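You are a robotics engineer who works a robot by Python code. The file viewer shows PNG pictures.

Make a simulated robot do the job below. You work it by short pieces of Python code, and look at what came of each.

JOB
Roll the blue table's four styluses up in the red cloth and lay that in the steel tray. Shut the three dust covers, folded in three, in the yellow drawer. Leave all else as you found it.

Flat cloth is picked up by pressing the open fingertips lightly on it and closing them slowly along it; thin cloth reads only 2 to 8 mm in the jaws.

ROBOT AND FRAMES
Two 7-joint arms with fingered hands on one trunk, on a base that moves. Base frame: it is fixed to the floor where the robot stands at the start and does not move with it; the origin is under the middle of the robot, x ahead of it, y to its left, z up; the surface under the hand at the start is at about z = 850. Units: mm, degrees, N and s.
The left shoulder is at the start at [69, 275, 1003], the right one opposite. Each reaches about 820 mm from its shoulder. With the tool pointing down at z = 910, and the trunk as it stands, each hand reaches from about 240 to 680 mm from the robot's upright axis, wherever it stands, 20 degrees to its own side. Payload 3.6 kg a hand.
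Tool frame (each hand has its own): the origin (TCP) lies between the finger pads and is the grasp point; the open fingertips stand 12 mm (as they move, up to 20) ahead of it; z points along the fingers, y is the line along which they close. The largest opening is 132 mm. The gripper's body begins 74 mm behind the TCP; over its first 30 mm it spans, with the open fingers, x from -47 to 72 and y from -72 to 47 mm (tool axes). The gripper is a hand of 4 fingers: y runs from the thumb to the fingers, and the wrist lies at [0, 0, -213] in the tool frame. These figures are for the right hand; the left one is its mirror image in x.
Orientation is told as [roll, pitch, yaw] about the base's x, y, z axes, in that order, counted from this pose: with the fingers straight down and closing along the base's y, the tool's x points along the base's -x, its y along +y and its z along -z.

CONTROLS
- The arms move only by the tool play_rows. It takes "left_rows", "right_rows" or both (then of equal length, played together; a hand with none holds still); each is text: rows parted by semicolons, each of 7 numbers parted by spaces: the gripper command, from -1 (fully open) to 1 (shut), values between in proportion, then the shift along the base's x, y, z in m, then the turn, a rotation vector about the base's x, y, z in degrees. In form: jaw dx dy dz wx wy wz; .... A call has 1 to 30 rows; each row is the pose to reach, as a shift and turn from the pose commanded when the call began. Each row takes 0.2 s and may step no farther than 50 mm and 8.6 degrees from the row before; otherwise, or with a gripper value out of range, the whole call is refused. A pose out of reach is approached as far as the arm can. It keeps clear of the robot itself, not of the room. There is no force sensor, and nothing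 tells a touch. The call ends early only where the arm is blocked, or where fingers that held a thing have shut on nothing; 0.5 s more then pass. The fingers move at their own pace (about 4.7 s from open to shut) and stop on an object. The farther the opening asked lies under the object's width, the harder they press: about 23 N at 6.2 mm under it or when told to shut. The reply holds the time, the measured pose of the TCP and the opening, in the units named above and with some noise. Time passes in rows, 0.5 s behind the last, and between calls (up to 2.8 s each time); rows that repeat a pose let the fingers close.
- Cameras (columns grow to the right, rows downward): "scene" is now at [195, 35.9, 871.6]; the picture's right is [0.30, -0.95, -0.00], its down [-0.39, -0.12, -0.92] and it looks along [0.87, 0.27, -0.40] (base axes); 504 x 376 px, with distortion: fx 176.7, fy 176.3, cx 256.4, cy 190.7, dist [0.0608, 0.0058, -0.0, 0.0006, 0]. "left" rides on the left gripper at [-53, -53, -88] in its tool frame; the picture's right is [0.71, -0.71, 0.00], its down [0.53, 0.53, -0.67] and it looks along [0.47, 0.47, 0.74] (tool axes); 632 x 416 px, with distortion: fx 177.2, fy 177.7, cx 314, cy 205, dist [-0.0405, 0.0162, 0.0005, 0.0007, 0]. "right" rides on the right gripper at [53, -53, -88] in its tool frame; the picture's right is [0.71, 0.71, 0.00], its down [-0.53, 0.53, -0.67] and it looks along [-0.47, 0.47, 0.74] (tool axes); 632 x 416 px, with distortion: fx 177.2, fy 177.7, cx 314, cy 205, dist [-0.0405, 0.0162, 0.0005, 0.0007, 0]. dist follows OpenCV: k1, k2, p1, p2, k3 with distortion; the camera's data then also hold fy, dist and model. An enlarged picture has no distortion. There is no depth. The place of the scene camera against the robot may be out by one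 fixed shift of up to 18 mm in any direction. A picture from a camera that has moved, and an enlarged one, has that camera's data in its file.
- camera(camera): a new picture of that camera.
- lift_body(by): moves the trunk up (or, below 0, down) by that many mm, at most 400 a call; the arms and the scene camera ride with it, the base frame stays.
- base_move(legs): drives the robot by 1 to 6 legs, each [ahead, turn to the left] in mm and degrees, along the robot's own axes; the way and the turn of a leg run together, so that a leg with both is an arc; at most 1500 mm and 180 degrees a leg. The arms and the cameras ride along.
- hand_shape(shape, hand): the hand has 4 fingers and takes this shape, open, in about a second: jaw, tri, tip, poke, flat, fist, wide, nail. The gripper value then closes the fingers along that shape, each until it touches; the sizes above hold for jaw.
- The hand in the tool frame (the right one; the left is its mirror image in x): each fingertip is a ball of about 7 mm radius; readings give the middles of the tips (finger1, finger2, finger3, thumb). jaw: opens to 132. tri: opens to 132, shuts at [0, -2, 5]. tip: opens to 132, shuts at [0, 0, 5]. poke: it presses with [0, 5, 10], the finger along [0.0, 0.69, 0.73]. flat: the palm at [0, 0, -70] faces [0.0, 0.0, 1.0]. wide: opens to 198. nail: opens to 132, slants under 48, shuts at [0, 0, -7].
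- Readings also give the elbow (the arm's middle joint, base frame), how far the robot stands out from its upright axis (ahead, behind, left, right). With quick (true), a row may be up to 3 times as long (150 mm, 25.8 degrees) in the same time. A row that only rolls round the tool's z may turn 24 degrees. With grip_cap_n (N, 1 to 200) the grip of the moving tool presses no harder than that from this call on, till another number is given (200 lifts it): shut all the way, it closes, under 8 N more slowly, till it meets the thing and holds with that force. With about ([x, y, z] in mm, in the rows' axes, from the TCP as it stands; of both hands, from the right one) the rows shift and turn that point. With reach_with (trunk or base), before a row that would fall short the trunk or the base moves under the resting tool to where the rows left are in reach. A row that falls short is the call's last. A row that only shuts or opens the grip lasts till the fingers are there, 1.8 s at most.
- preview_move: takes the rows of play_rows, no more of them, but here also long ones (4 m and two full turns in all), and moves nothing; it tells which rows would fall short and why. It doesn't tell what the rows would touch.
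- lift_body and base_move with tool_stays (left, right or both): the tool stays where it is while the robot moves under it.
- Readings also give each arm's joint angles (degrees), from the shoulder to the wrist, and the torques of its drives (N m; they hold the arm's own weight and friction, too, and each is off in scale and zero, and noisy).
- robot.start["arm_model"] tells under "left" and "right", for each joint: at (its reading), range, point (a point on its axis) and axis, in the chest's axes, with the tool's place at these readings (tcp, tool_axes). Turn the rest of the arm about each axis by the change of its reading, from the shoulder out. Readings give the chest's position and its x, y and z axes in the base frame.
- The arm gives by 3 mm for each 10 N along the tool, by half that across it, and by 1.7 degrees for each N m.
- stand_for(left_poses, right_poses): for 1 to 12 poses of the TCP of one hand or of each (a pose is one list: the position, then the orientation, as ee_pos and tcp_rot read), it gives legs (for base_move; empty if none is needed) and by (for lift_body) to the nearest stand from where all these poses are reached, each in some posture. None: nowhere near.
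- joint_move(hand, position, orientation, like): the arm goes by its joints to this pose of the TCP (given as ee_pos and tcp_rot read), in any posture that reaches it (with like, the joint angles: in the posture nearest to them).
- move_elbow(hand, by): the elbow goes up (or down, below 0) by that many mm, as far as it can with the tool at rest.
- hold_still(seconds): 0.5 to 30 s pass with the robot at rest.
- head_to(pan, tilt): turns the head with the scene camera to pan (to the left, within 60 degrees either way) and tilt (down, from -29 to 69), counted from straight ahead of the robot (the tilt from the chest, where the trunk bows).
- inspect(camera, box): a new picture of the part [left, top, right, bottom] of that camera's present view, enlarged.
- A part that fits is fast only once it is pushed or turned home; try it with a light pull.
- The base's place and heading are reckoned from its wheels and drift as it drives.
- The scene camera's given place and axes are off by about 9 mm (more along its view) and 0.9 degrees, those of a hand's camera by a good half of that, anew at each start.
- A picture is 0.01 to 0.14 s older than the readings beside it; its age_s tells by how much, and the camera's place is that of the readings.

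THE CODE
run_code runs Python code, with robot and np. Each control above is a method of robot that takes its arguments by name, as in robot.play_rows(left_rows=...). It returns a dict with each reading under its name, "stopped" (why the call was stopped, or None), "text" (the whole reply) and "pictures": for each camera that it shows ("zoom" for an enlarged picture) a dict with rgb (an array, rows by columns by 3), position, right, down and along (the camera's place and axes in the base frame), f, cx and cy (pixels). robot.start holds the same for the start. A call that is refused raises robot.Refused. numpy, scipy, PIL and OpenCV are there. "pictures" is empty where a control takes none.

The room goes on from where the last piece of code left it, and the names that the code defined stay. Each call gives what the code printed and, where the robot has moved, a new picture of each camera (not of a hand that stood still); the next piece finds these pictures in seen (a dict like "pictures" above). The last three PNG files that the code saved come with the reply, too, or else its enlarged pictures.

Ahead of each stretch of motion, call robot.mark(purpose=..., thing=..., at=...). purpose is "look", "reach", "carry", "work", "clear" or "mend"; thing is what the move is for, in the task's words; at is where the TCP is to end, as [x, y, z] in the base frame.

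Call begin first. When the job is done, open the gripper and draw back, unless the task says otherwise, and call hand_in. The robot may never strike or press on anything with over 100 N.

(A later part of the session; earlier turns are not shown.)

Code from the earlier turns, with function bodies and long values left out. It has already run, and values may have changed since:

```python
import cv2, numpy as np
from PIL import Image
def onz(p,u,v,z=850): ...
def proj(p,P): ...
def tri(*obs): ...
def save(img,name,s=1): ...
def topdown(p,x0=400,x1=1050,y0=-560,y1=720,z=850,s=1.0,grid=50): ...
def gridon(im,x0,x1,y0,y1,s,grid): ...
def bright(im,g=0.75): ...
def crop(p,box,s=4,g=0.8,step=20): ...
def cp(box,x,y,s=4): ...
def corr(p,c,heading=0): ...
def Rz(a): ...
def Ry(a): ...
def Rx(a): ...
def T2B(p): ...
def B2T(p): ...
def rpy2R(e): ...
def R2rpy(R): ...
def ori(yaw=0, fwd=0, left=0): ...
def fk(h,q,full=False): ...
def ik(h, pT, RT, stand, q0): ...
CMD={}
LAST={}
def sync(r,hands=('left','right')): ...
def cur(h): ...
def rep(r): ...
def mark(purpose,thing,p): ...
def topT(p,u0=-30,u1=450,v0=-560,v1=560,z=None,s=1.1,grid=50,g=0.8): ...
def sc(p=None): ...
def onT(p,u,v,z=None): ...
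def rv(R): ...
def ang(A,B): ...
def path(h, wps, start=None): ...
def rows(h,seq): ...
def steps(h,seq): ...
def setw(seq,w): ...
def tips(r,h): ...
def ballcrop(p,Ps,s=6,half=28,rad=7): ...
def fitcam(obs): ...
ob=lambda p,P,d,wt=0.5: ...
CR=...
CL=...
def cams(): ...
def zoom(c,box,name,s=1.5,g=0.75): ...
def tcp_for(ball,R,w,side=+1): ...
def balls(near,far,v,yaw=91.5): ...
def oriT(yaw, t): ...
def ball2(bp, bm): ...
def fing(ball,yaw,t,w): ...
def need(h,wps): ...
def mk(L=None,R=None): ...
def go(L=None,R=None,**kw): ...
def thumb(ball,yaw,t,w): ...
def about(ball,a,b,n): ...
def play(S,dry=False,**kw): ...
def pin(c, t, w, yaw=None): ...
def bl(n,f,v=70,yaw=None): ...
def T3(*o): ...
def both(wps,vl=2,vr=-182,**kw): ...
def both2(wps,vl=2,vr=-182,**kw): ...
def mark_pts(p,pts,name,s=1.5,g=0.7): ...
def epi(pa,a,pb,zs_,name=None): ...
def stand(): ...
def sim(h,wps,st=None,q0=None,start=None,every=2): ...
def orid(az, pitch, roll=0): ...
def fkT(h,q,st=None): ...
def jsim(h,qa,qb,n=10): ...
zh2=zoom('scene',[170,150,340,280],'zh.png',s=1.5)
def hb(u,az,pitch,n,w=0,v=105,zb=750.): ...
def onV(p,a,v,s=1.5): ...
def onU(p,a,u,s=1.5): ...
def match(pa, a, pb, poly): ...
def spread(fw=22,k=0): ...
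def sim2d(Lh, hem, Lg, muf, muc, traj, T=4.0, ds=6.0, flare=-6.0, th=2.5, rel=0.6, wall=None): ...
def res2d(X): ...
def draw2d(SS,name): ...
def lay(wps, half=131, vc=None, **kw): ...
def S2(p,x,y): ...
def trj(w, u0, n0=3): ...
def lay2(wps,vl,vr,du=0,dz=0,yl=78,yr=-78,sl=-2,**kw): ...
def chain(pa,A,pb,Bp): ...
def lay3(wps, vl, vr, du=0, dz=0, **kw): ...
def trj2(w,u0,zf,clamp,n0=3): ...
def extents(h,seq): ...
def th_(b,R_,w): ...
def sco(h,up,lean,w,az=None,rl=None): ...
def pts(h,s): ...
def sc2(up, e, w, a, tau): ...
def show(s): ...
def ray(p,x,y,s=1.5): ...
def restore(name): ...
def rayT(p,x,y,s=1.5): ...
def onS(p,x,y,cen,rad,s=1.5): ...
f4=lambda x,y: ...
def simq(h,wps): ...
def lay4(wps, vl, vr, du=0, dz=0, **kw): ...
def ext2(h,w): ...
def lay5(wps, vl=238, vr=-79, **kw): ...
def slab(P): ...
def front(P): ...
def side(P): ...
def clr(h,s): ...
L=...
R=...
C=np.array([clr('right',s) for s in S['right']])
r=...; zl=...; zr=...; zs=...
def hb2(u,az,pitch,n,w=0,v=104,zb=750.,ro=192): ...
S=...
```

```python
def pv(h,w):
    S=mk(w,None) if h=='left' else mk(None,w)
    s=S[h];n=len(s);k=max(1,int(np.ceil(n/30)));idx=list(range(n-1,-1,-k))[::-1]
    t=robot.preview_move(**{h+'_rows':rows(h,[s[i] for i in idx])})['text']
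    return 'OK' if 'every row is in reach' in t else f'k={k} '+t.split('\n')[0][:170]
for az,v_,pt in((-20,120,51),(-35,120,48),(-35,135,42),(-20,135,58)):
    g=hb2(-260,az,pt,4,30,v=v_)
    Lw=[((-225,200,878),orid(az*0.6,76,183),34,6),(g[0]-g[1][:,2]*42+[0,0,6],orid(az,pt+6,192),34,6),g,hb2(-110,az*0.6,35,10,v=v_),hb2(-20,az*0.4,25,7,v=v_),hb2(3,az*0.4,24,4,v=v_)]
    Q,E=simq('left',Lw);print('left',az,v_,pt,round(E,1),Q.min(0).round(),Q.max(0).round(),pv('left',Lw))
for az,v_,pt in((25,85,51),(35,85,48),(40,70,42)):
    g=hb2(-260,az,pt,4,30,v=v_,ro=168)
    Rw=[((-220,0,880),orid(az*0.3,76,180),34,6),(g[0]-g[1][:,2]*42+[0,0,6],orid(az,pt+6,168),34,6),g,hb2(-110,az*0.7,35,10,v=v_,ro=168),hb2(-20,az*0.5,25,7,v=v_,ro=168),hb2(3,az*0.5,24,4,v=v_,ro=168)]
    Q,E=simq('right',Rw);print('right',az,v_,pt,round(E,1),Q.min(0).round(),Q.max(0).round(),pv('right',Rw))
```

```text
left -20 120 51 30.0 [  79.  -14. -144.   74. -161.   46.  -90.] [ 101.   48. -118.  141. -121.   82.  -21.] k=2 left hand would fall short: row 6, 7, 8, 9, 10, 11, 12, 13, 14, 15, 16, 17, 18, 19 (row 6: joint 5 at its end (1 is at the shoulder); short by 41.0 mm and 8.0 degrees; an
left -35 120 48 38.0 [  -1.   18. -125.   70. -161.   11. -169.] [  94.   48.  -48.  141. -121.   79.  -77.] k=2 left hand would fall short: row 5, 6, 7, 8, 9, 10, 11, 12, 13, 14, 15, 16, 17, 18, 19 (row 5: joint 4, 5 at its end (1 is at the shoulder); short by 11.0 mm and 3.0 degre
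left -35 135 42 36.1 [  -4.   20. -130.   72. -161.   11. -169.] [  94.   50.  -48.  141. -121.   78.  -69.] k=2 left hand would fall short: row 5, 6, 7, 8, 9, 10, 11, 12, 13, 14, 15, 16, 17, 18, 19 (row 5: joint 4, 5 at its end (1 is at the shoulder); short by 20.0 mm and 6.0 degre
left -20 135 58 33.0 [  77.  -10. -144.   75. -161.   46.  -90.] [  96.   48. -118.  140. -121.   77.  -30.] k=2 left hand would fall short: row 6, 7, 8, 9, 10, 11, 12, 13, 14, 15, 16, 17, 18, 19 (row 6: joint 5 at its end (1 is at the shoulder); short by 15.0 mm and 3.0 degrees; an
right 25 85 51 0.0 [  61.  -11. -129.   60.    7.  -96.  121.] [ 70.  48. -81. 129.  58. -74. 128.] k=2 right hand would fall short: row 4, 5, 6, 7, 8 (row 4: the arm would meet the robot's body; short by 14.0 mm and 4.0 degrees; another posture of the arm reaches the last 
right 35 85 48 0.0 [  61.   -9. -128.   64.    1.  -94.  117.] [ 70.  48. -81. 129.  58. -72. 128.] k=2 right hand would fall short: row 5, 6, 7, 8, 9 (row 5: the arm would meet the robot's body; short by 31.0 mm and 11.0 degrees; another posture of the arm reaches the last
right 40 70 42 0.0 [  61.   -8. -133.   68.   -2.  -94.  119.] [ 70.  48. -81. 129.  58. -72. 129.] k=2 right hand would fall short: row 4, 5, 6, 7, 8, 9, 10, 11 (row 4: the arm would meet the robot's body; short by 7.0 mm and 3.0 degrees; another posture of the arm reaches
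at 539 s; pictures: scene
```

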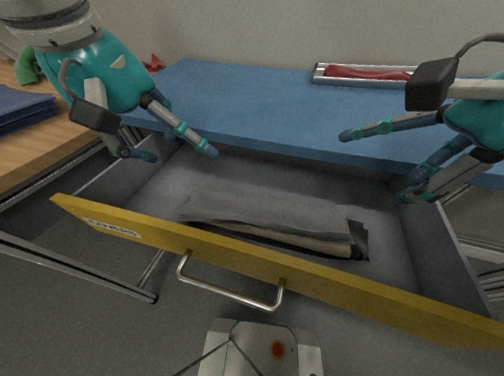

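```python
def pf(u,z,pitch,az,n,v=-98,w=14):
    R_=orid(az,pitch,180);return (tcp_for((u,v,z),R_,w,+1),R_,w,n)
Rw=[pf(-215,880,70,-6,5,v=-112,w=20),pf(-258,832,50,6,5,v=-108),pf(-246,782,36,7,4,v=-104),pf(-214,776,34,6,4,v=-102),pf(-90,757,27,4,8),pf(15,748,22,3,8),pf(40,747,22,3,6)]
Q,E=simq('right',Rw);print(E,Q.min(0).round(),Q.max(0).round(),pv('right',Rw))
S=mk(None,Rw)
print([clr('right',s)[1] for s in S['right'][:16]],[clr('right',s)[0] for s in S['right'][-12:]])
p_,R_,w_=S['right'][-1];print([np.round(p_+R_@np.array(x)).tolist() for x in([96,0,-9],[-96,0,-9],[0,-14,5],[0,50,-28],[53,-53,-88])])
c=cams();save(bright(c['right']['rgb'],0.7),'r.png',1.5)
print('front outer top',[onT(c['right'],x,y,820).round() for x,y in((163,0),(175,110),(187,222))],'inner',[onT(c['right'],x,y,820).round() for x,y in((188,0),(192,110),(195,222))])
```

```text
21.63560732019475 [  59.   -6. -144.   78.    7. -112.  129.] [ 94.  50. -81. 141.  56. -72. 169.] k=2 right hand would fall short: row 3, 4, 5, 6, 7, 8, 9, 10, 11, 12, 13 (row 3: the arm would meet the robot's body; short by 20.0 mm and 6.0 degrees; another posture of the
[65, 56, 46, 42, 43, 42, 38, 32, 28, 24, 21, 18, 15, 10, 4, -3] [55, 42, 32, 25, 21, 20, 20, 19, 19, 19, 18, 18]
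[[17.0, -3.0, 739.0], [27.0, -195.0, 739.0], [30.0, -99.0, 721.0], [23.0, -99.0, 793.0], [-74.0, -51.0, 720.0]]
front outer top [array([-214.,  -16.,  820.]), array([-216.,  -77.,  820.]), array([-218., -194.,  820.])] inner [array([-200.,  -11.,  820.]), array([-204.,  -73.,  820.]), array([-210., -193.,  820.])]
at 539 s; pictures: scene, r.png
```

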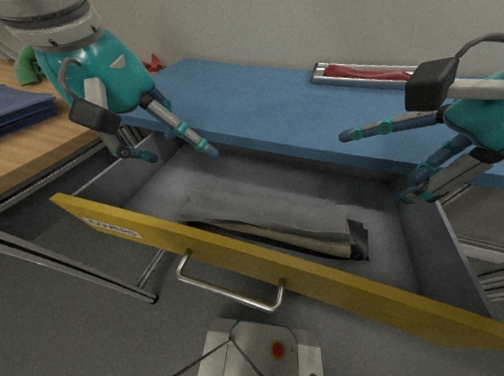

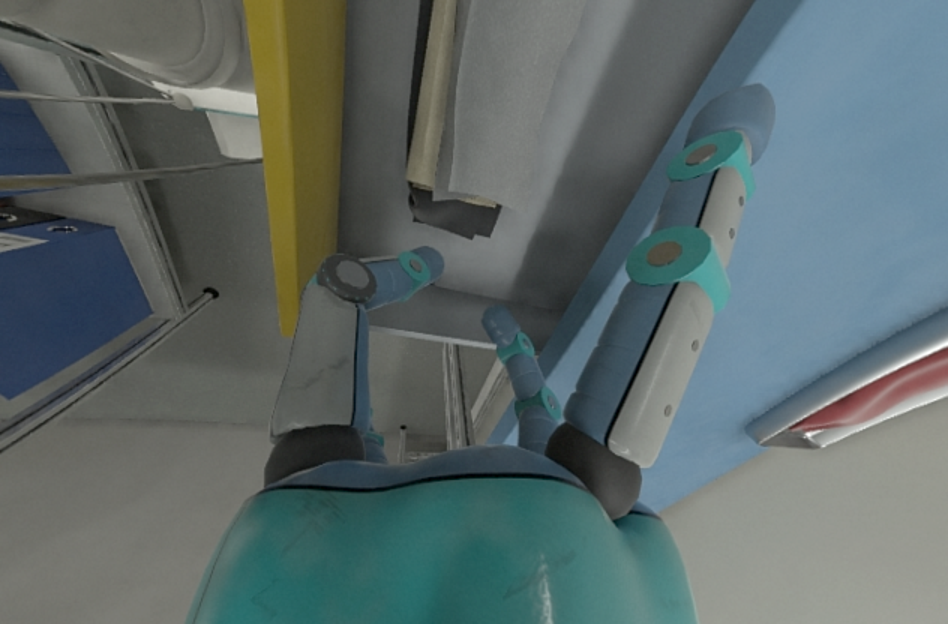

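```python
best=None
for v_,az,pt in((-150,25,38),(-160,35,40),(-140,20,45),(-170,20,36),(-130,30,34)):
    Rw=[pf(-195,885,62,az,6,v=v_-10,w=20),pf(-250,840,pt+10,az,5,v=v_-4),pf(-244,790,pt,az,4,v=v_),pf(-214,785,pt-2,az-3,4,v=v_),pf(-90,760,27,8,8,v=v_),pf(15,748,22,2,8,v=v_),pf(40,747,22,1,6,v=v_)]
    Q,E=simq('right',Rw);t=pv('right',Rw);print(v_,az,pt,round(E,1),Q.min(0).round(),Q.max(0).round(),t)
    S=mk(None,Rw);print('   right idle',[np.round(p_+R_@np.array([-96,0,-9])).tolist() for p_,R_,w_ in S['right'][8::5]])
```

```text
-150 25 38 47.5 [ -63.  -20.  -85.   82.  -48. -110.  -42.] [ 59.  54.   7. 141.  55.  -3. 125.] k=2 right hand would fall short: row 4, 5, 6, 7, 8, 9, 10, 11 (row 4: joint 4 at its end (1 is at the shoulder); short by 22.0 mm and 10.0 degrees; another posture of the arm
   right idle [[-169.0, -257.0, 889.0], [-223.0, -251.0, 853.0], [-221.0, -245.0, 788.0], [-187.0, -247.0, 780.0], [-122.0, -248.0, 760.0], [-54.0, -247.0, 747.0], [0.0, -247.0, 740.0], [22.0, -246.0, 739.0]]
-160 35 40 52.0 [ -63.  -20.  -86.   83.  -22. -112.  -73.] [ 59.  56.   9. 141.  55.  -3. 123.] k=2 right hand would fall short: row 4, 5, 6, 7, 8, 9, 10, 11 (row 4: joint 4 at its end (1 is at the shoulder); short by 27.0 mm and 13.0 degrees; another posture of the arm
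   right idle [[-148.0, -262.0, 887.0], [-197.0, -257.0, 866.0], [-208.0, -250.0, 796.0], [-180.0, -252.0, 783.0], [-130.0, -257.0, 765.0], [-69.0, -257.0, 749.0], [-7.0, -257.0, 741.0], [19.0, -256.0, 739.0]]
-140 20 45 41.0 [ -63.  -20.  -85.   81.  -66. -104.  -30.] [ 60.  53.   5. 141.  55.  -4. 125.] k=2 right hand would fall short: row 3, 4, 5, 6, 7, 8, 9, 10, 11, 12 (row 3: joint 4 at its end (1 is at the shoulder); short by 14.0 mm and 7.0 degrees; another posture of t
   right idle [[-182.0, -248.0, 889.0], [-235.0, -241.0, 843.0], [-227.0, -237.0, 788.0], [-183.0, -238.0, 779.0], [-109.0, -238.0, 757.0], [-41.0, -237.0, 745.0], [6.0, -237.0, 740.0], [23.0, -236.0, 739.0]]
-170 20 36 52.0 [ -63.  -20.  -85.   84.  -19. -112.  -38.] [ 59.  55.   9. 141.  56.  -4. 125.] k=2 right hand would fall short: row 3, 4, 5, 6, 7, 8, 9, 10 (row 3: joint 4 at its end (1 is at the shoulder); short by 24.0 mm and 9.0 degrees; another posture of the arm r
   right idle [[-182.0, -278.0, 889.0], [-236.0, -271.0, 840.0], [-227.0, -267.0, 785.0], [-183.0, -268.0, 776.0], [-109.0, -268.0, 757.0], [-41.0, -267.0, 745.0], [6.0, -267.0, 740.0], [23.0, -266.0, 739.0]]
-130 30 34 42.4 [ -63.  -20.  -85.   80.  -78. -103.  -47.] [ 60.  53.   4. 141.  56.  -5. 124.] k=2 right hand would fall short: row 4, 5, 6, 7, 8, 9, 10, 11, 12, 13 (row 4: joint 4 at its end (1 is at the shoulder); short by 18.0 mm and 10.0 degrees; another posture of
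   right idle [[-158.0, -236.0, 887.0], [-205.0, -230.0, 864.0], [-215.0, -223.0, 794.0], [-188.0, -224.0, 781.0], [-133.0, -228.0, 764.0], [-69.0, -227.0, 749.0], [-7.0, -227.0, 741.0], [19.0, -226.0, 739.0]]
at 539 s; pictures: scene
```

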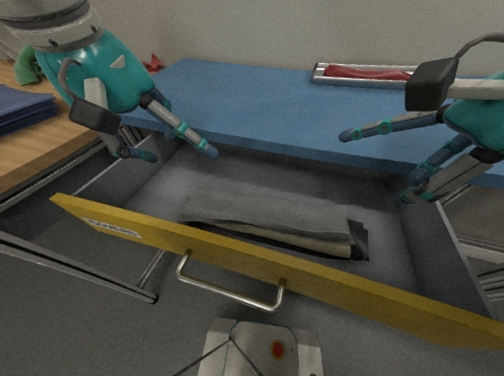

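```python
for v_,az,pt in((-120,12,36),(-135,10,40),(-110,18,42),(-100,12,44),(-150,6,44)):
    Rw=[pf(-140,880,50,az-8,6,v=v_,w=20),pf(-236,848,pt+2,az,5,v=v_),pf(-243,795,pt,az,4,v=v_),pf(-214,788,pt-1,az-2,4,v=v_),pf(-90,760,28,6,8,v=v_),pf(15,748,22,2,8,v=v_),pf(40,747,22,1,6,v=v_)]
    Q,E=simq('right',Rw);t=pv('right',Rw);print(v_,az,pt,round(E,1),Q.min(0).round(),Q.max(0).round(),t)
```

```text
-120 12 36 0.0 [  23.   28. -114.   81.  -42. -112.  101.] [ 60.  50. -81. 140.  54. -77. 129.] k=2 right hand would fall short: row 5, 6, 7, 8, 9, 10, 11 (row 5: the arm would meet the robot's body; short by 14.0 mm and 4.0 degrees; another posture of the arm reaches t
-135 10 40 23.5 [  58.    1. -144.   81.    1. -112.  128.] [ 77.  51. -81. 141.  54. -77. 169.] k=2 right hand would fall short: row 5, 6, 7, 8, 9, 10, 11, 12 (row 5: the arm would meet the robot's body; short by 15.0 mm and 4.0 degrees; another posture of the arm reach
-110 18 42 0.9 [  35.   24. -127.   80.  -29. -112.  110.] [ 68.  50. -81. 141.  54. -77. 140.] k=2 right hand would fall short: row 5, 6, 7, 8, 9, 10, 11 (row 5: the arm would meet the robot's body; short by 12.0 mm and 3.0 degrees; another posture of the arm reaches t
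-100 12 44 6.1 [  60.   -4. -144.   78.    8. -112.  128.] [ 77.  50. -81. 139.  54. -77. 169.] k=2 right hand would fall short: row 5, 6, 7, 8, 9, 10, 11 (row 5: the arm would meet the robot's body; short by 10.0 mm and 2.0 degrees; another posture of the arm reaches t
-150 6 44 18.0 [  59.    5. -144.   83.   -2. -112.  128.] [ 83.  51. -81. 141.  54. -77. 169.] k=2 right hand would fall short: row 5, 6, 7, 8, 9, 10, 11, 12 (row 5: the arm would meet the robot's body; short by 15.0 mm and 3.0 degrees; another posture of the arm reach
at 539 s; pictures: scene
```

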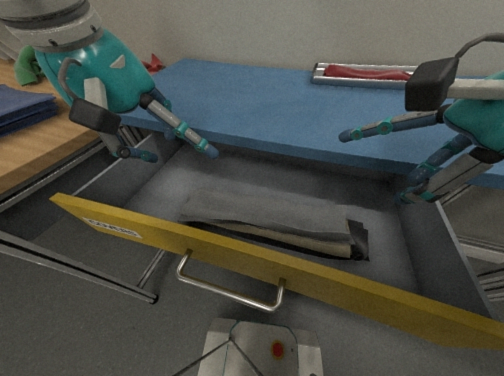

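```python
for v_,az,pt,ro in((290,0,45,180),(290,15,45,180),(320,15,40,180),(290,-15,45,180),(290,25,50,180),(290,10,36,180),(290,0,55,180)):
    Lw=[pf(-160,880,66,az*0.5,4,v=(v_+245)/2,w=20),pf(-238,850,pt+6,az,5,v=v_),pf(-243,802,pt,az,4,v=v_),pf(-214,798,pt-1,az*0.8,4,v=v_),pf(-90,762,30,az*0.3,8,v=v_),pf(15,748,22,0,8,v=v_),pf(40,747,22,0,6,v=v_)]
    Q,E=simq('left',Lw);t=pv('left',Lw);print(v_,az,pt,round(E,1),Q.min(0).round(),Q.max(0).round(),t)
```

```text
290 0 45 28.1 [ -34.   18. -119.   65. -161.    2. -169.] [  92.   59.  -13.  141. -125.   81.  -68.] k=2 left hand would fall short: row 4, 5, 6, 7, 8, 9, 10, 11, 12, 13, 14, 15, 16, 17, 18, 19, 20 (row 4: joint 4, 5 at its end (1 is at the shoulder); short by 29.0 mm and 5.
290 15 45 49.2 [  75.    6. -144.   70. -161.   48.  -85.] [  93.   53. -117.  141. -125.  102.   -9.] k=2 left hand would fall short: row 4, 5, 6, 7, 8, 9, 10, 11, 12, 13, 14, 15, 16, 17, 18, 19, 20 (row 4: joint 4, 5 at its end (1 is at the shoulder); short by 25.0 mm and 5.
320 15 40 53.9 [  71.    9. -144.   69. -161.   48.  -86.] [  92.   58. -114.  141. -125.  107.  -10.] k=2 left hand would fall short: row 4, 5, 6, 7, 8, 9, 10, 11, 12, 13, 14, 15, 16, 17, 18, 19, 20 (row 4: joint 4, 5 at its end (1 is at the shoulder); short by 37.0 mm and 9.
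290 -15 45 23.9 [ -29.   18. -120.   65. -161.    2. -169.] [  92.   65.  -19.  141. -125.   81.  -76.] k=2 left hand would fall short: row 6, 7, 8, 9, 10, 11, 12, 13, 14, 15, 16, 17, 18, 19, 20 (row 6: joint 5, 7 at its end (1 is at the shoulder); short by 10.0 mm and 1.0 degr
290 25 50 48.9 [  76.    6. -144.   70. -161.   49.  -84.] [  94.   51. -116.  141. -125.   97.   -4.] k=2 left hand would fall short: row 9, 10, 11, 12, 13, 14, 15, 16, 17, 18, 19, 20 (row 9: joint 3, 5 at its end (1 is at the shoulder); short by 19.0 mm and 3.0 degrees; anot
290 10 36 49.2 [  58.    6. -144.   70. -161.   48.  -86.] [  97.   59.  -99.  141. -125.  112.   -9.] k=2 left hand would fall short: row 4, 5, 6, 7, 8, 9, 10, 11, 12, 13, 14, 15, 16, 17, 18, 19, 20 (row 4: joint 4, 5 at its end (1 is at the shoulder); short by 37.0 mm and 11
290 0 55 27.0 [ -30.   18. -120.   65. -161.    2. -169.] [  92.   62.  -14.  141. -125.   83.  -66.] k=2 left hand would fall short: row 4, 5, 6, 7, 8, 9, 10, 11, 12, 13, 14, 15, 16, 17, 18, 19, 20 (row 4: joint 4, 5 at its end (1 is at the shoulder); short by 14.0 mm and 1.
at 539 s; pictures: scene
```

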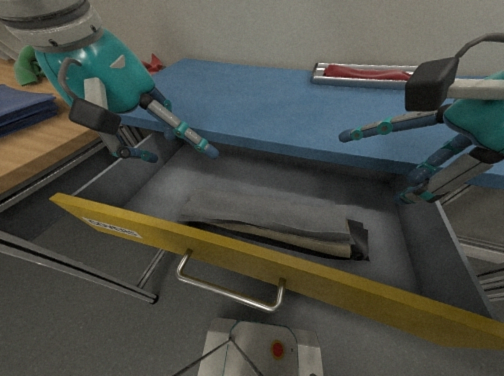

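```python
print([l for l in r['text'].split('\n') if 'stands' in l or 'heading' in l or 'out' in l][:4])
print('rack foot',onT(c['right'],208/1.5,293/1.5,0).round(),stand())
st=stand()
for back in(70,100):
    d=Rz(st[2])@np.array([-back,0,0.]);st2=(st[0]+d[0],st[1]+d[1],st[2],st[3])
    # same arm motion, previewed from here by shifting the targets
    for v_,az,pt in((-110,12,38),(-100,8,34)):
        Rw=[pf(-243,858,58,az-14,5,v=v_,w=20),pf(-246,792,pt+2,az,5,v=v_),pf(-214,784,pt-1,az-2,4,v=v_),pf(-90,760,28,6,8,v=v_),pf(15,748,22,3,8,v=v_),pf(40,747,22,3,6,v=v_)]
        Rs=[(p_-d,R_,w_,n) for p_,R_,w_,n in Rw]
        Q,E=simq('right',Rs);print(back,v_,az,pt,round(E,1),Q.min(0).round(),Q.max(0).round(),pv('right',Rs))
```

```text
["left joints allow a turn about the tool's z of: [110.0, -330.0]", "right joints allow a turn about the tool's z of: [80.0, -360.0]", 'robot x, y, heading: [32.0, 5.9, 16.6]', 'stands out: [440.0, 260.0, 490.0, 530.0]']
rack foot [-865. -805.   -0.] (np.float64(-466.57020614378933), np.float64(-1.575670949744094), 9.900000000000002, np.float64(1226.8))
70 -110 12 38 0.0 [  55.   18. -129.   66.   -8. -108.  129.] [ 60.  49. -82. 137.  54. -71. 145.] k=2 right hand would fall short: row 4 (row 4: the arm would meet the robot's body; short by 9.0 mm and 5.0 degrees; another posture of the arm reaches the last pose; with re
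70 -100 8 34 0.0 [  50.   16. -126.   65.  -10. -112.  130.] [ 60.  49. -82. 135.  54. -70. 144.] OK
100 -110 12 38 0.0 [  56.   17. -126.   59.   -9. -103.  129.] [ 61.  49. -82. 134.  54. -64. 143.] OK
100 -100 8 34 0.0 [  56.   14. -127.   57.   -6. -108.  129.] [ 62.  49. -82. 132.  55. -64. 145.] OK
at 539 s; pictures: scene
```

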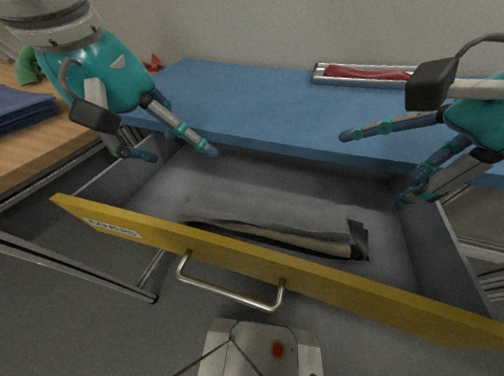

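```python
mark('reach','yellow drawer',(-246,-100,790))
wl,wr=cur('left')[2],cur('right')[2]
r=robot.base_move(legs=[[-82,0]]);sync(r);CMD['left'][2]=wl;CMD['right'][2]=wr;LAST.update(r);rep(r)
print(stand())
v_=-100
Rw=[pf(-243,858,56,-6,5,v=v_,w=20),pf(-246,792,36,8,5,v=v_),pf(-214,784,33,6,4,v=v_),pf(-90,760,28,5,8,v=v_),pf(15,748,22,3,8,v=v_),pf(40,747,22,3,6,v=v_)]
print(pv('right',Rw))
S=mk(None,Rw);print([clr('right',s)[1] for s in S['right'][:16]])
c=cams();ps=sc()
print('front',[onT(ps,x,y,820).round() for x,y in((250,200),)])
save(bright(c['right']['rgb'],0.7),'r.png',1.5)
```

```text
t=540.2 stopped=None
 left: T[-195.7  231.1  890.1] rpy[ 11.9  -1.  -95.1] w=29.8 q=[  95   49 -119  121 -117   45  -93]
 right: T[-185.  -110.9  890.5] rpy[   0.6    9.4 -118.4] w=28.5 q=[ 60  51 -79 126  60 -75 127]
(np.float64(-545.9264072414451), np.float64(-15.41161498506076), 9.8, np.float64(1226.7))
OK
[51, 46, 41, 39, 40, 36, 32, 23, 12, 9, 10, 10, 7, -1, -10, -10]
front [array([-211.,   81.,  820.])]
at 540 s; pictures: scene, right, left, r.png
```

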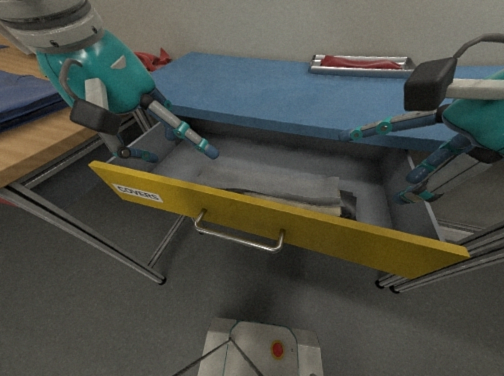

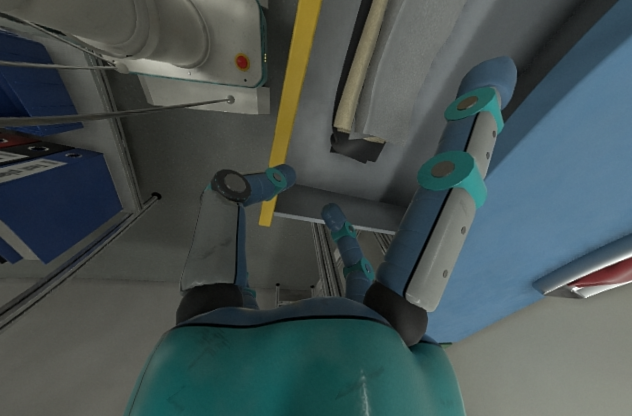

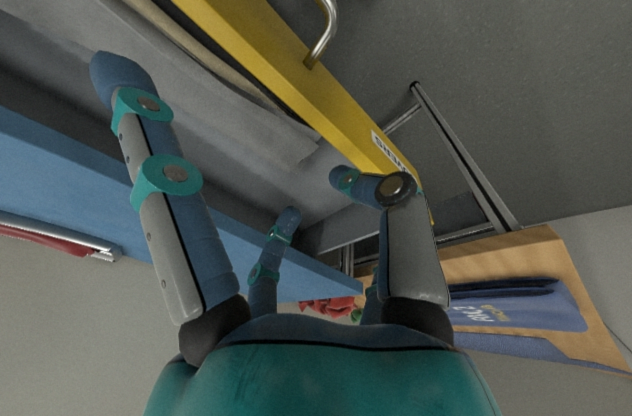

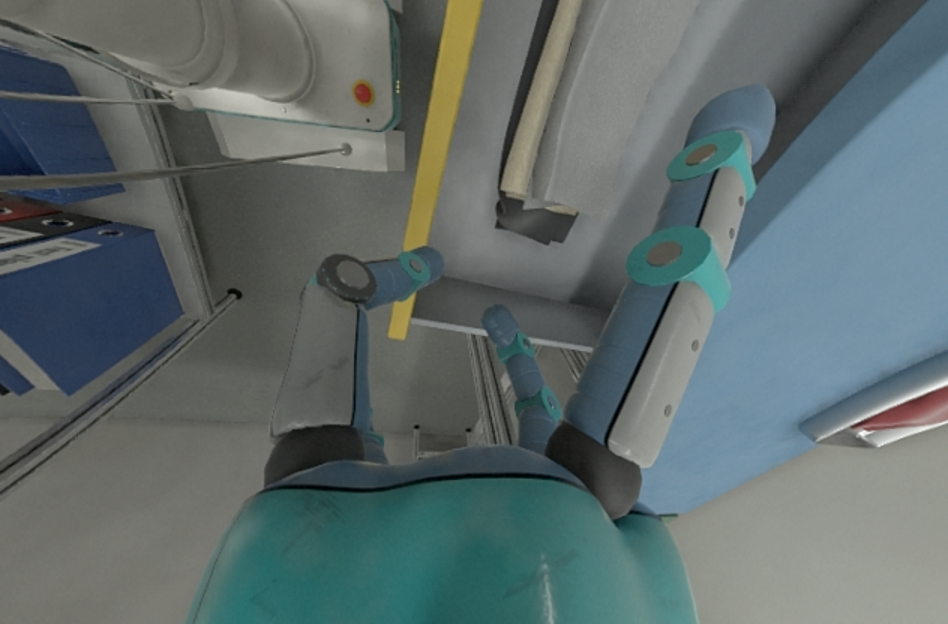

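```python
Rw[-1]=pf(37,747,22,3,6,v=v_)
S=mk(None,Rw)['right']
r=play({'right':S[:10]},quiet=True)
mark('work','yellow drawer',Rw[-1][0])
r=play({'right':S[10:]})
print(r['right_fingertips'],r['right_joint torques'],[B2T(x).round(1) for x in tips(r,'right')])
ps=sc();zs=zoom('scene',[120,90,420,240],'zs.png',s=1.5,g=0.6)
c=cams();save(bright(c['right']['rgb'],0.6),'r.png',1.5);save(bright(c['left']['rgb'],0.7),'l.png',1.5)
```

```text
t=548.9 stopped=None
 left: T[-196.   231.1  890.5] rpy[ 11.9  -0.9 -95.1] w=29.8 q=[  95   49 -119  121 -118   45  -93]
 right: T[  26.7 -100.4  736. ] rpy[ 67.8   0.1 -86.7] w=13.8 q=[  56   18 -115   64  -12  -68  139]
[[95.8, 0.8, -9.5], [0.8, 12.9, 4.7], [-95.6, -0.2, -9.9], [0.3, -12.6, 5.0]] [12.5, 2.95, 3.29, -0.54, -0.41, -0.48, 0.01] [array([ 12.7,  -5.3, 740.5]), array([ 35.8, -99.1, 746.2]), array([  22.9, -196.4,  739.4]), array([  26.5, -100.1,  722.4])]
at 549 s; pictures: scene, right, zs.png, r.png, l.png
```

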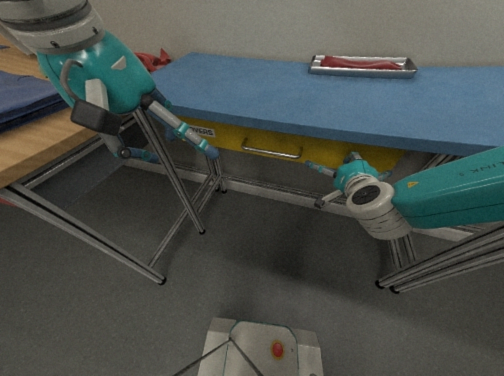

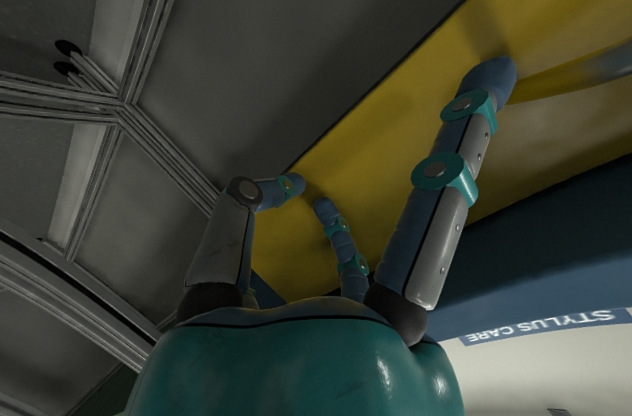

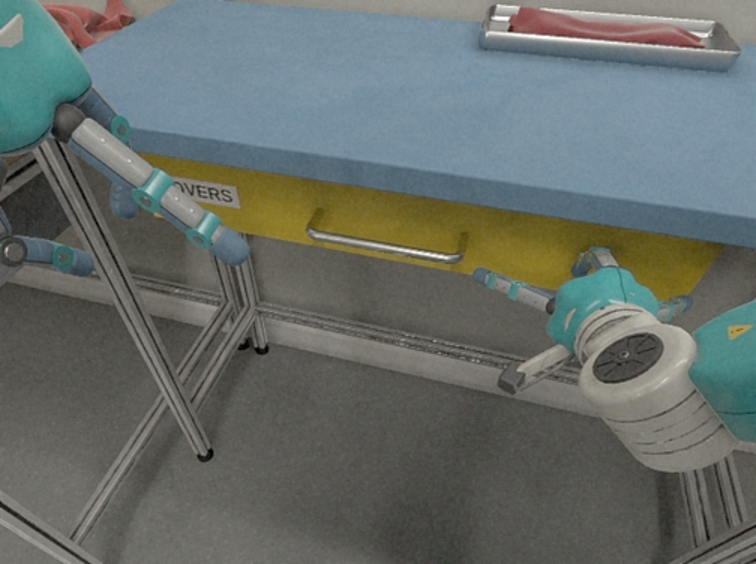

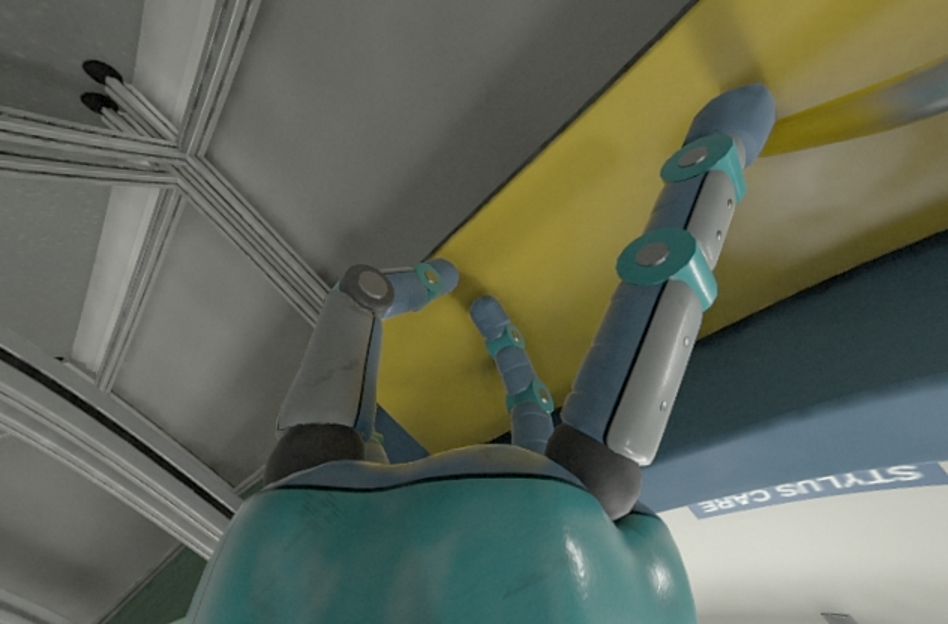

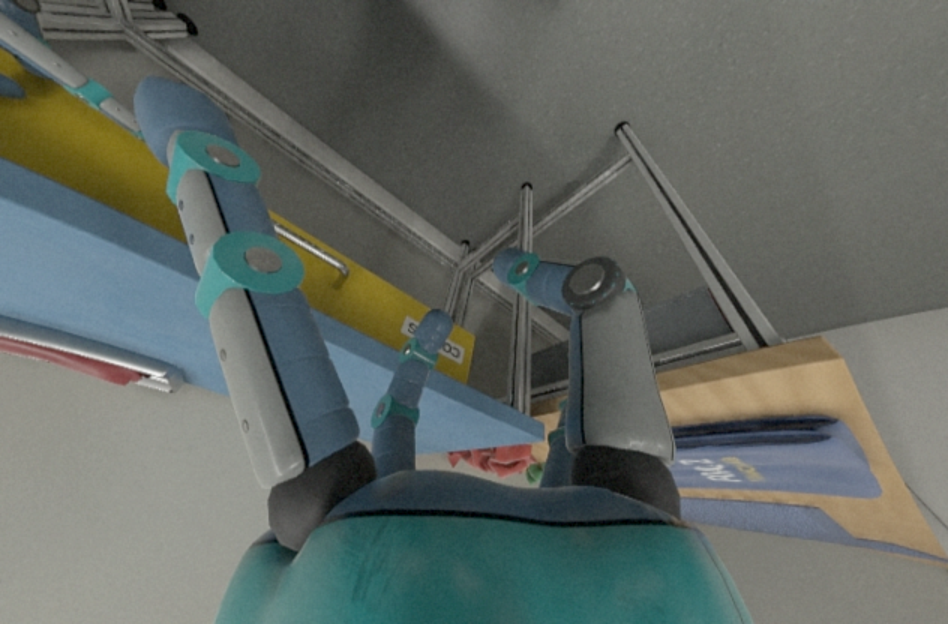

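```python
z0=zs
r=go(R=[pf(45,747,22,3,4,v=v_)])
print(r['right_fingertips'],r['right_joint torques'],[B2T(x).round(1) for x in tips(r,'right')])
zs=zoom('scene',[120,90,420,240],'zs.png',s=1.5,g=0.6)
zr=corr(zoom('right',[260,150,380,240],'zr.png',s=1.5,g=0.6),CR)
```

```text
t=550.1 stopped=None
 left: T[-196.8  231.2  890.7] rpy[ 12.   -0.9 -95.1] w=29.8 q=[  95   49 -119  121 -118   45  -93]
 right: T[  30.7 -100.7  735.7] rpy[ 67.8   0.1 -86.7] w=14.7 q=[  56   18 -115   63  -12  -67  139]
[[95.8, 0.8, -9.5], [-0.5, 9.1, 2.5], [-95.6, -0.2, -9.9], [0.3, -12.6, 5.0]] [14.64, 3.34, 4.09, -2.57, -0.45, -0.43, -0.02] [array([ 16.7,  -5.5, 740.2]), array([  36.4, -100.8,  743.2]), array([  26.9, -196.6,  739.1]), array([  30.5, -100.3,  722.1])]
at 550 s; pictures: scene, right, zs.png, zr.png
```

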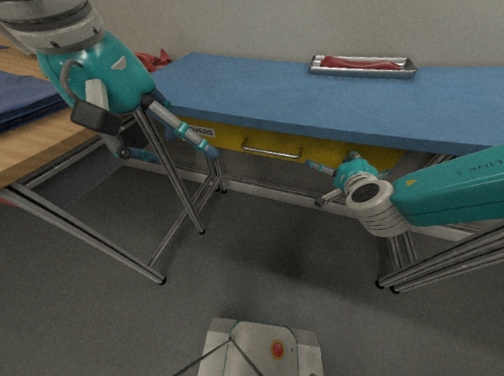

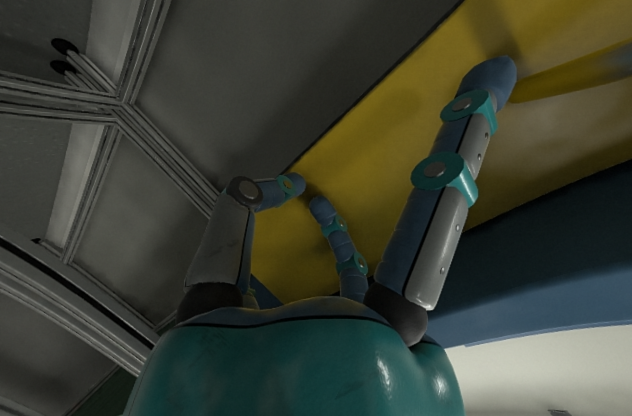

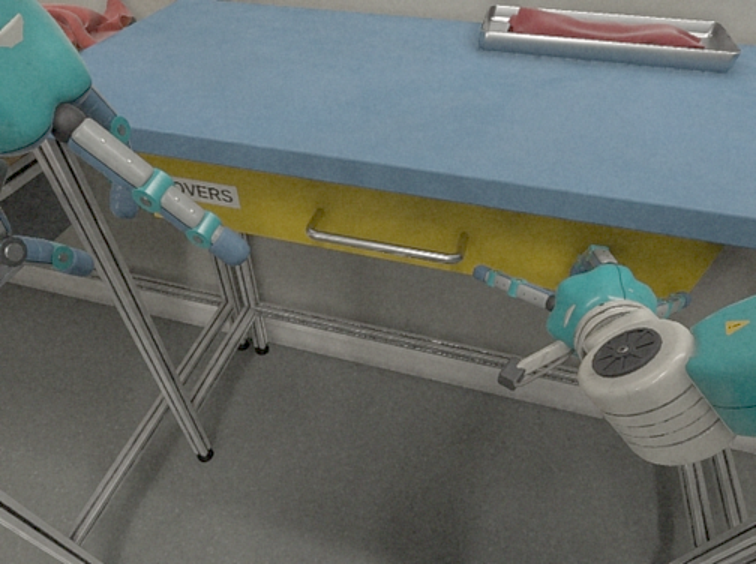

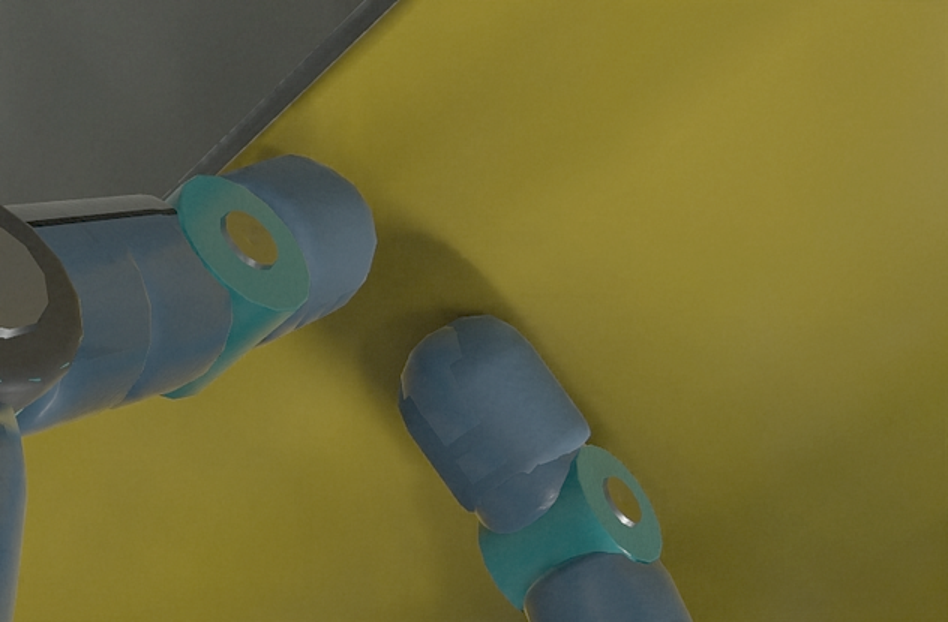

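```python
save(bright(zh2['rgb'],0.6),'old.png',1.5)
save(topT(zh2,-60,80,-40,240,z=750,s=3,grid=20,g=0.6),'t_old.png',1)
zh3=zoom('scene',[225,125,325,180],'new.png',s=1.5,g=0.6)
a=np.array(Image.open('t_old.png'));b=topT(zh3,-60,80,-40,240,z=750,s=3,grid=20,g=0.6)
save(np.vstack([a[...,:3],b[...,:3]]),'cmp.png',1)
```

```text
at 550 s; pictures: t_old.png, new.png, cmp.png
```

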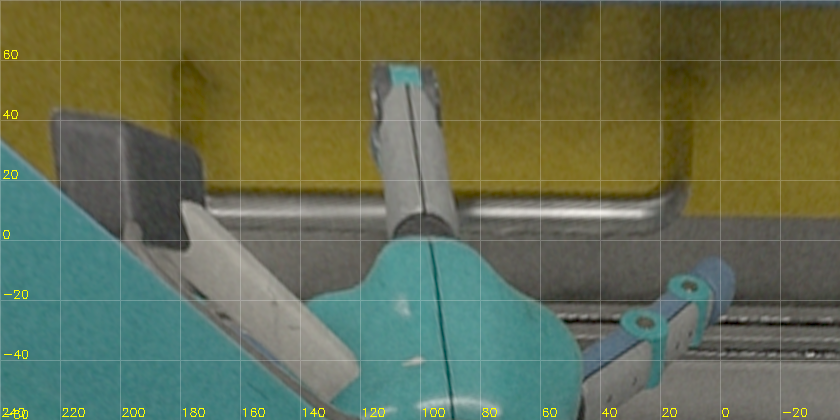

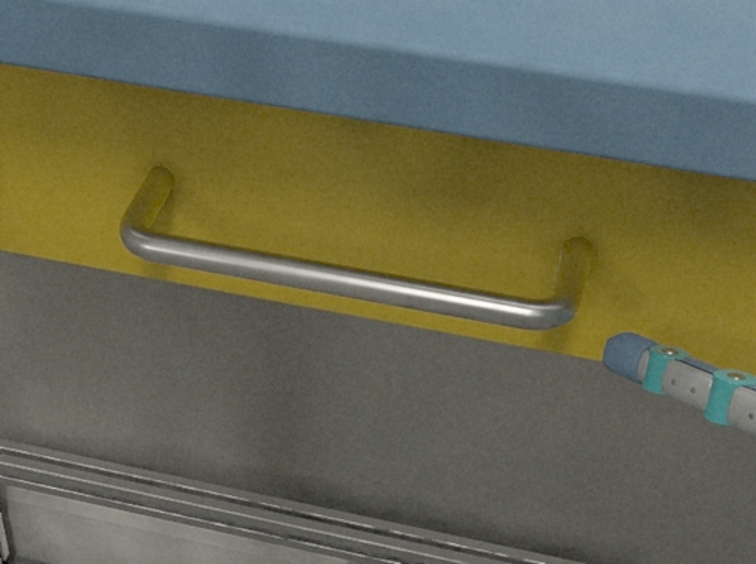

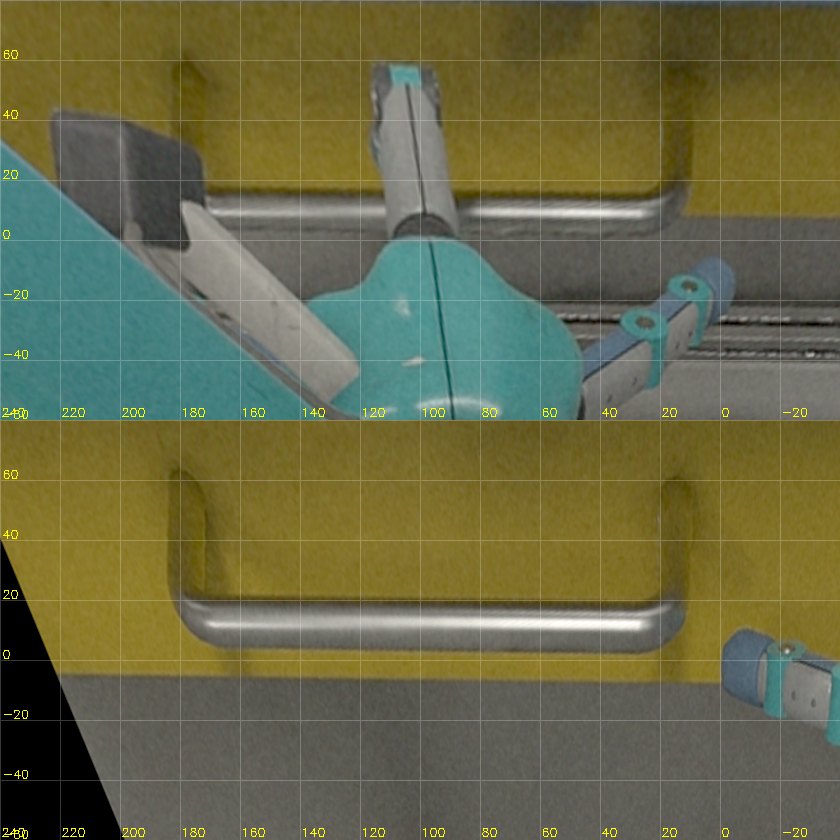

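```python
p0,R0_,_=cur('right')
Rw=[(p0+[-45,-3,6],R0_,18,4),((-120,-125,800),orid(4,32,180),70,8),((-175,-145,850),orid(4,42,180),132,9)]
pl,Rl,_=cur('left')
Lw=[(None,None,50,4),(None,None,95,8),(None,None,132,9)]
if go(L=Lw,R=Rw,dry=True):
    mark('clear','yellow drawer',Rw[-1][0])
    r=go(L=Lw,R=Rw)
    ps=sc();save(bright(ps['rgb'],0.75),'s.png',2)
    zt=zoom('scene',[295,35,425,95],'zt.png',s=1.5,g=0.8)
    zh3=zoom('scene',[225,125,325,180],'new.png',s=1.5,g=0.6)
    b=topT(zh3,-60,80,-40,240,z=750,s=3,grid=20,g=0.6)
    print(onT(zh3,340/1.5,283/1.5,750))
```

```text
preview: every row is in reach
t=554.7 stopped=None
 left: T[-196.1  231.2  890.5] rpy[ 11.9  -0.9 -95.1] w=131.5 q=[  95   49 -119  121 -117   45  -93]
 right: T[-175.6 -145.4  850.7] rpy[ 48.    0.  -85.7] w=130.9 q=[  63   39 -114  131    1  -99  130]
[  9.4  94.7 750. ]
at 555 s; pictures: scene, right, left, s.png, zt.png, new.png
```

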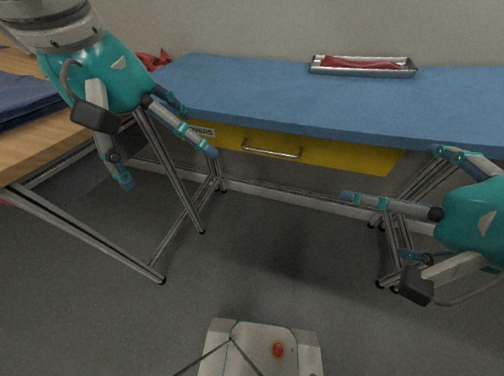

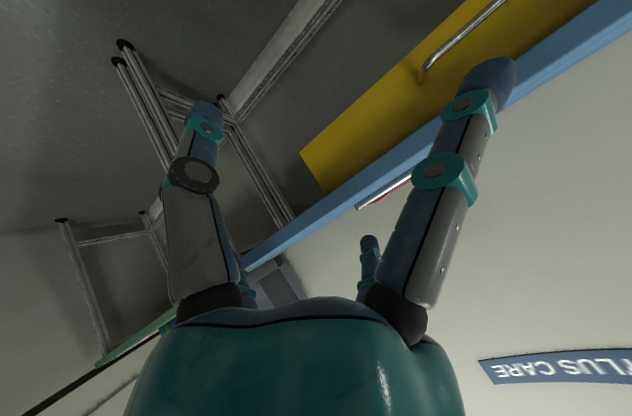

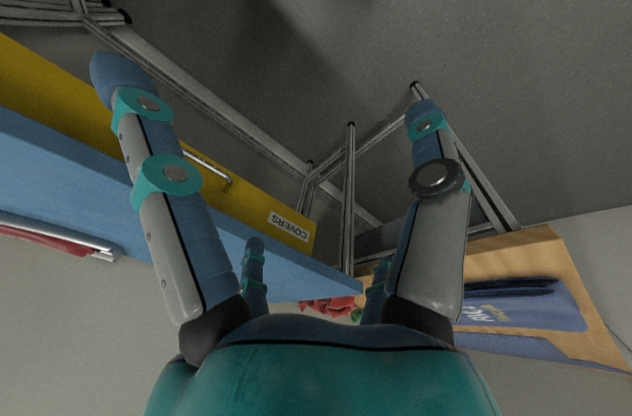

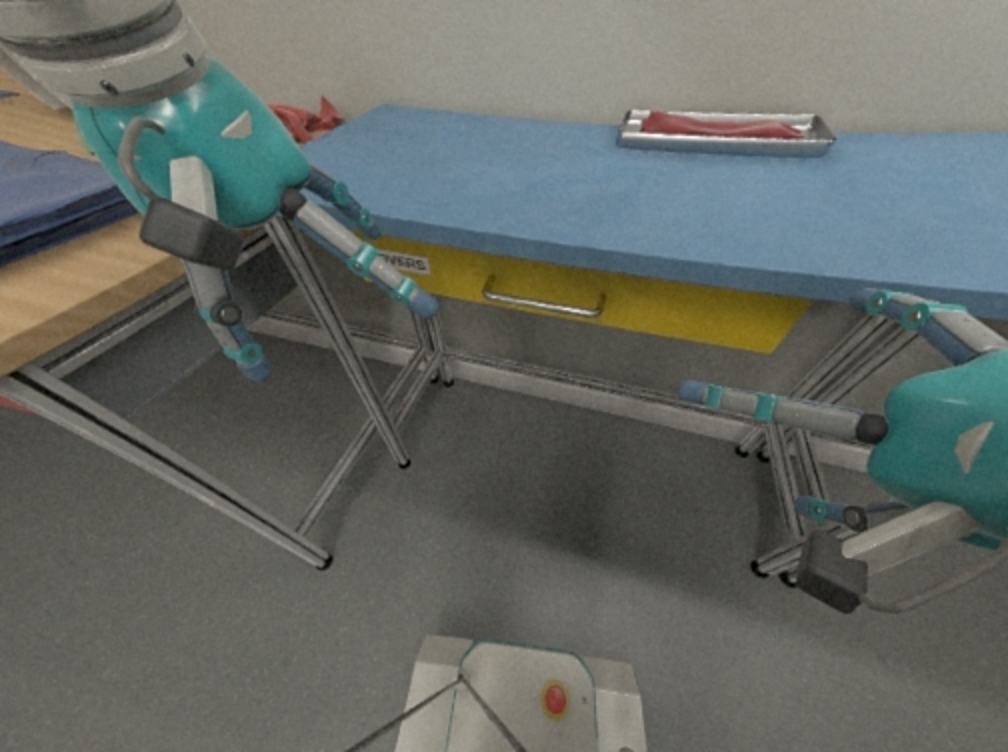

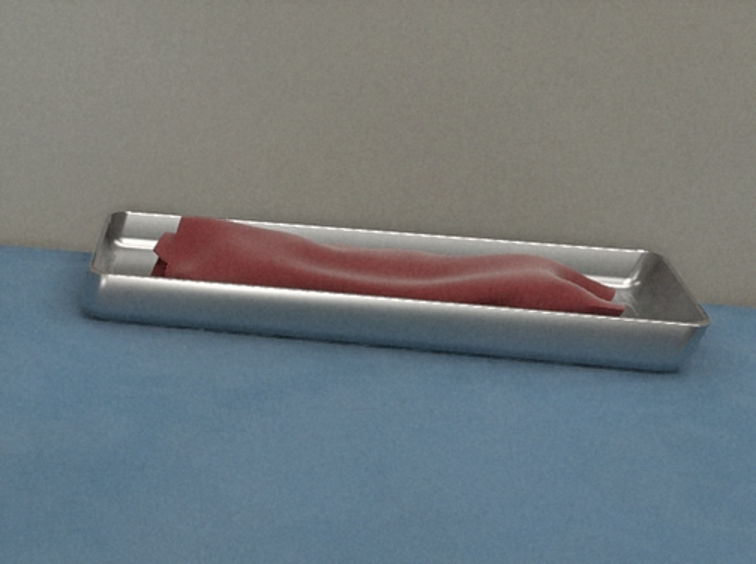

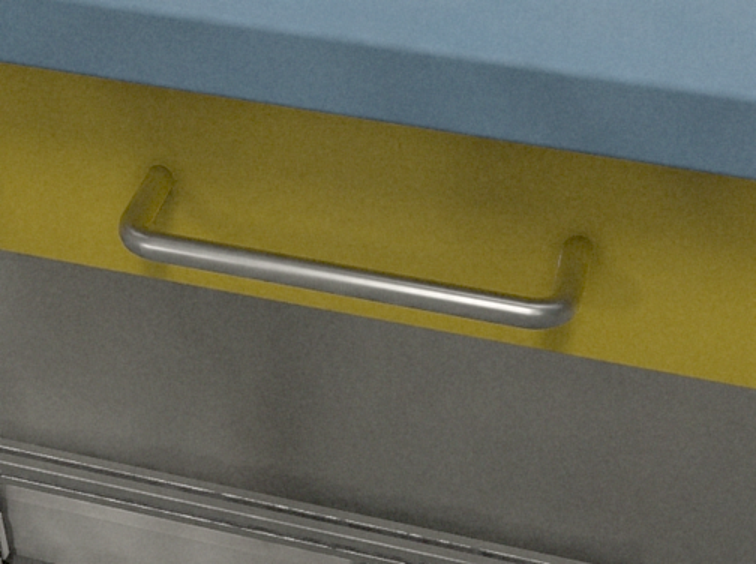

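Request:
hand_in()

```text
Handed in.
```

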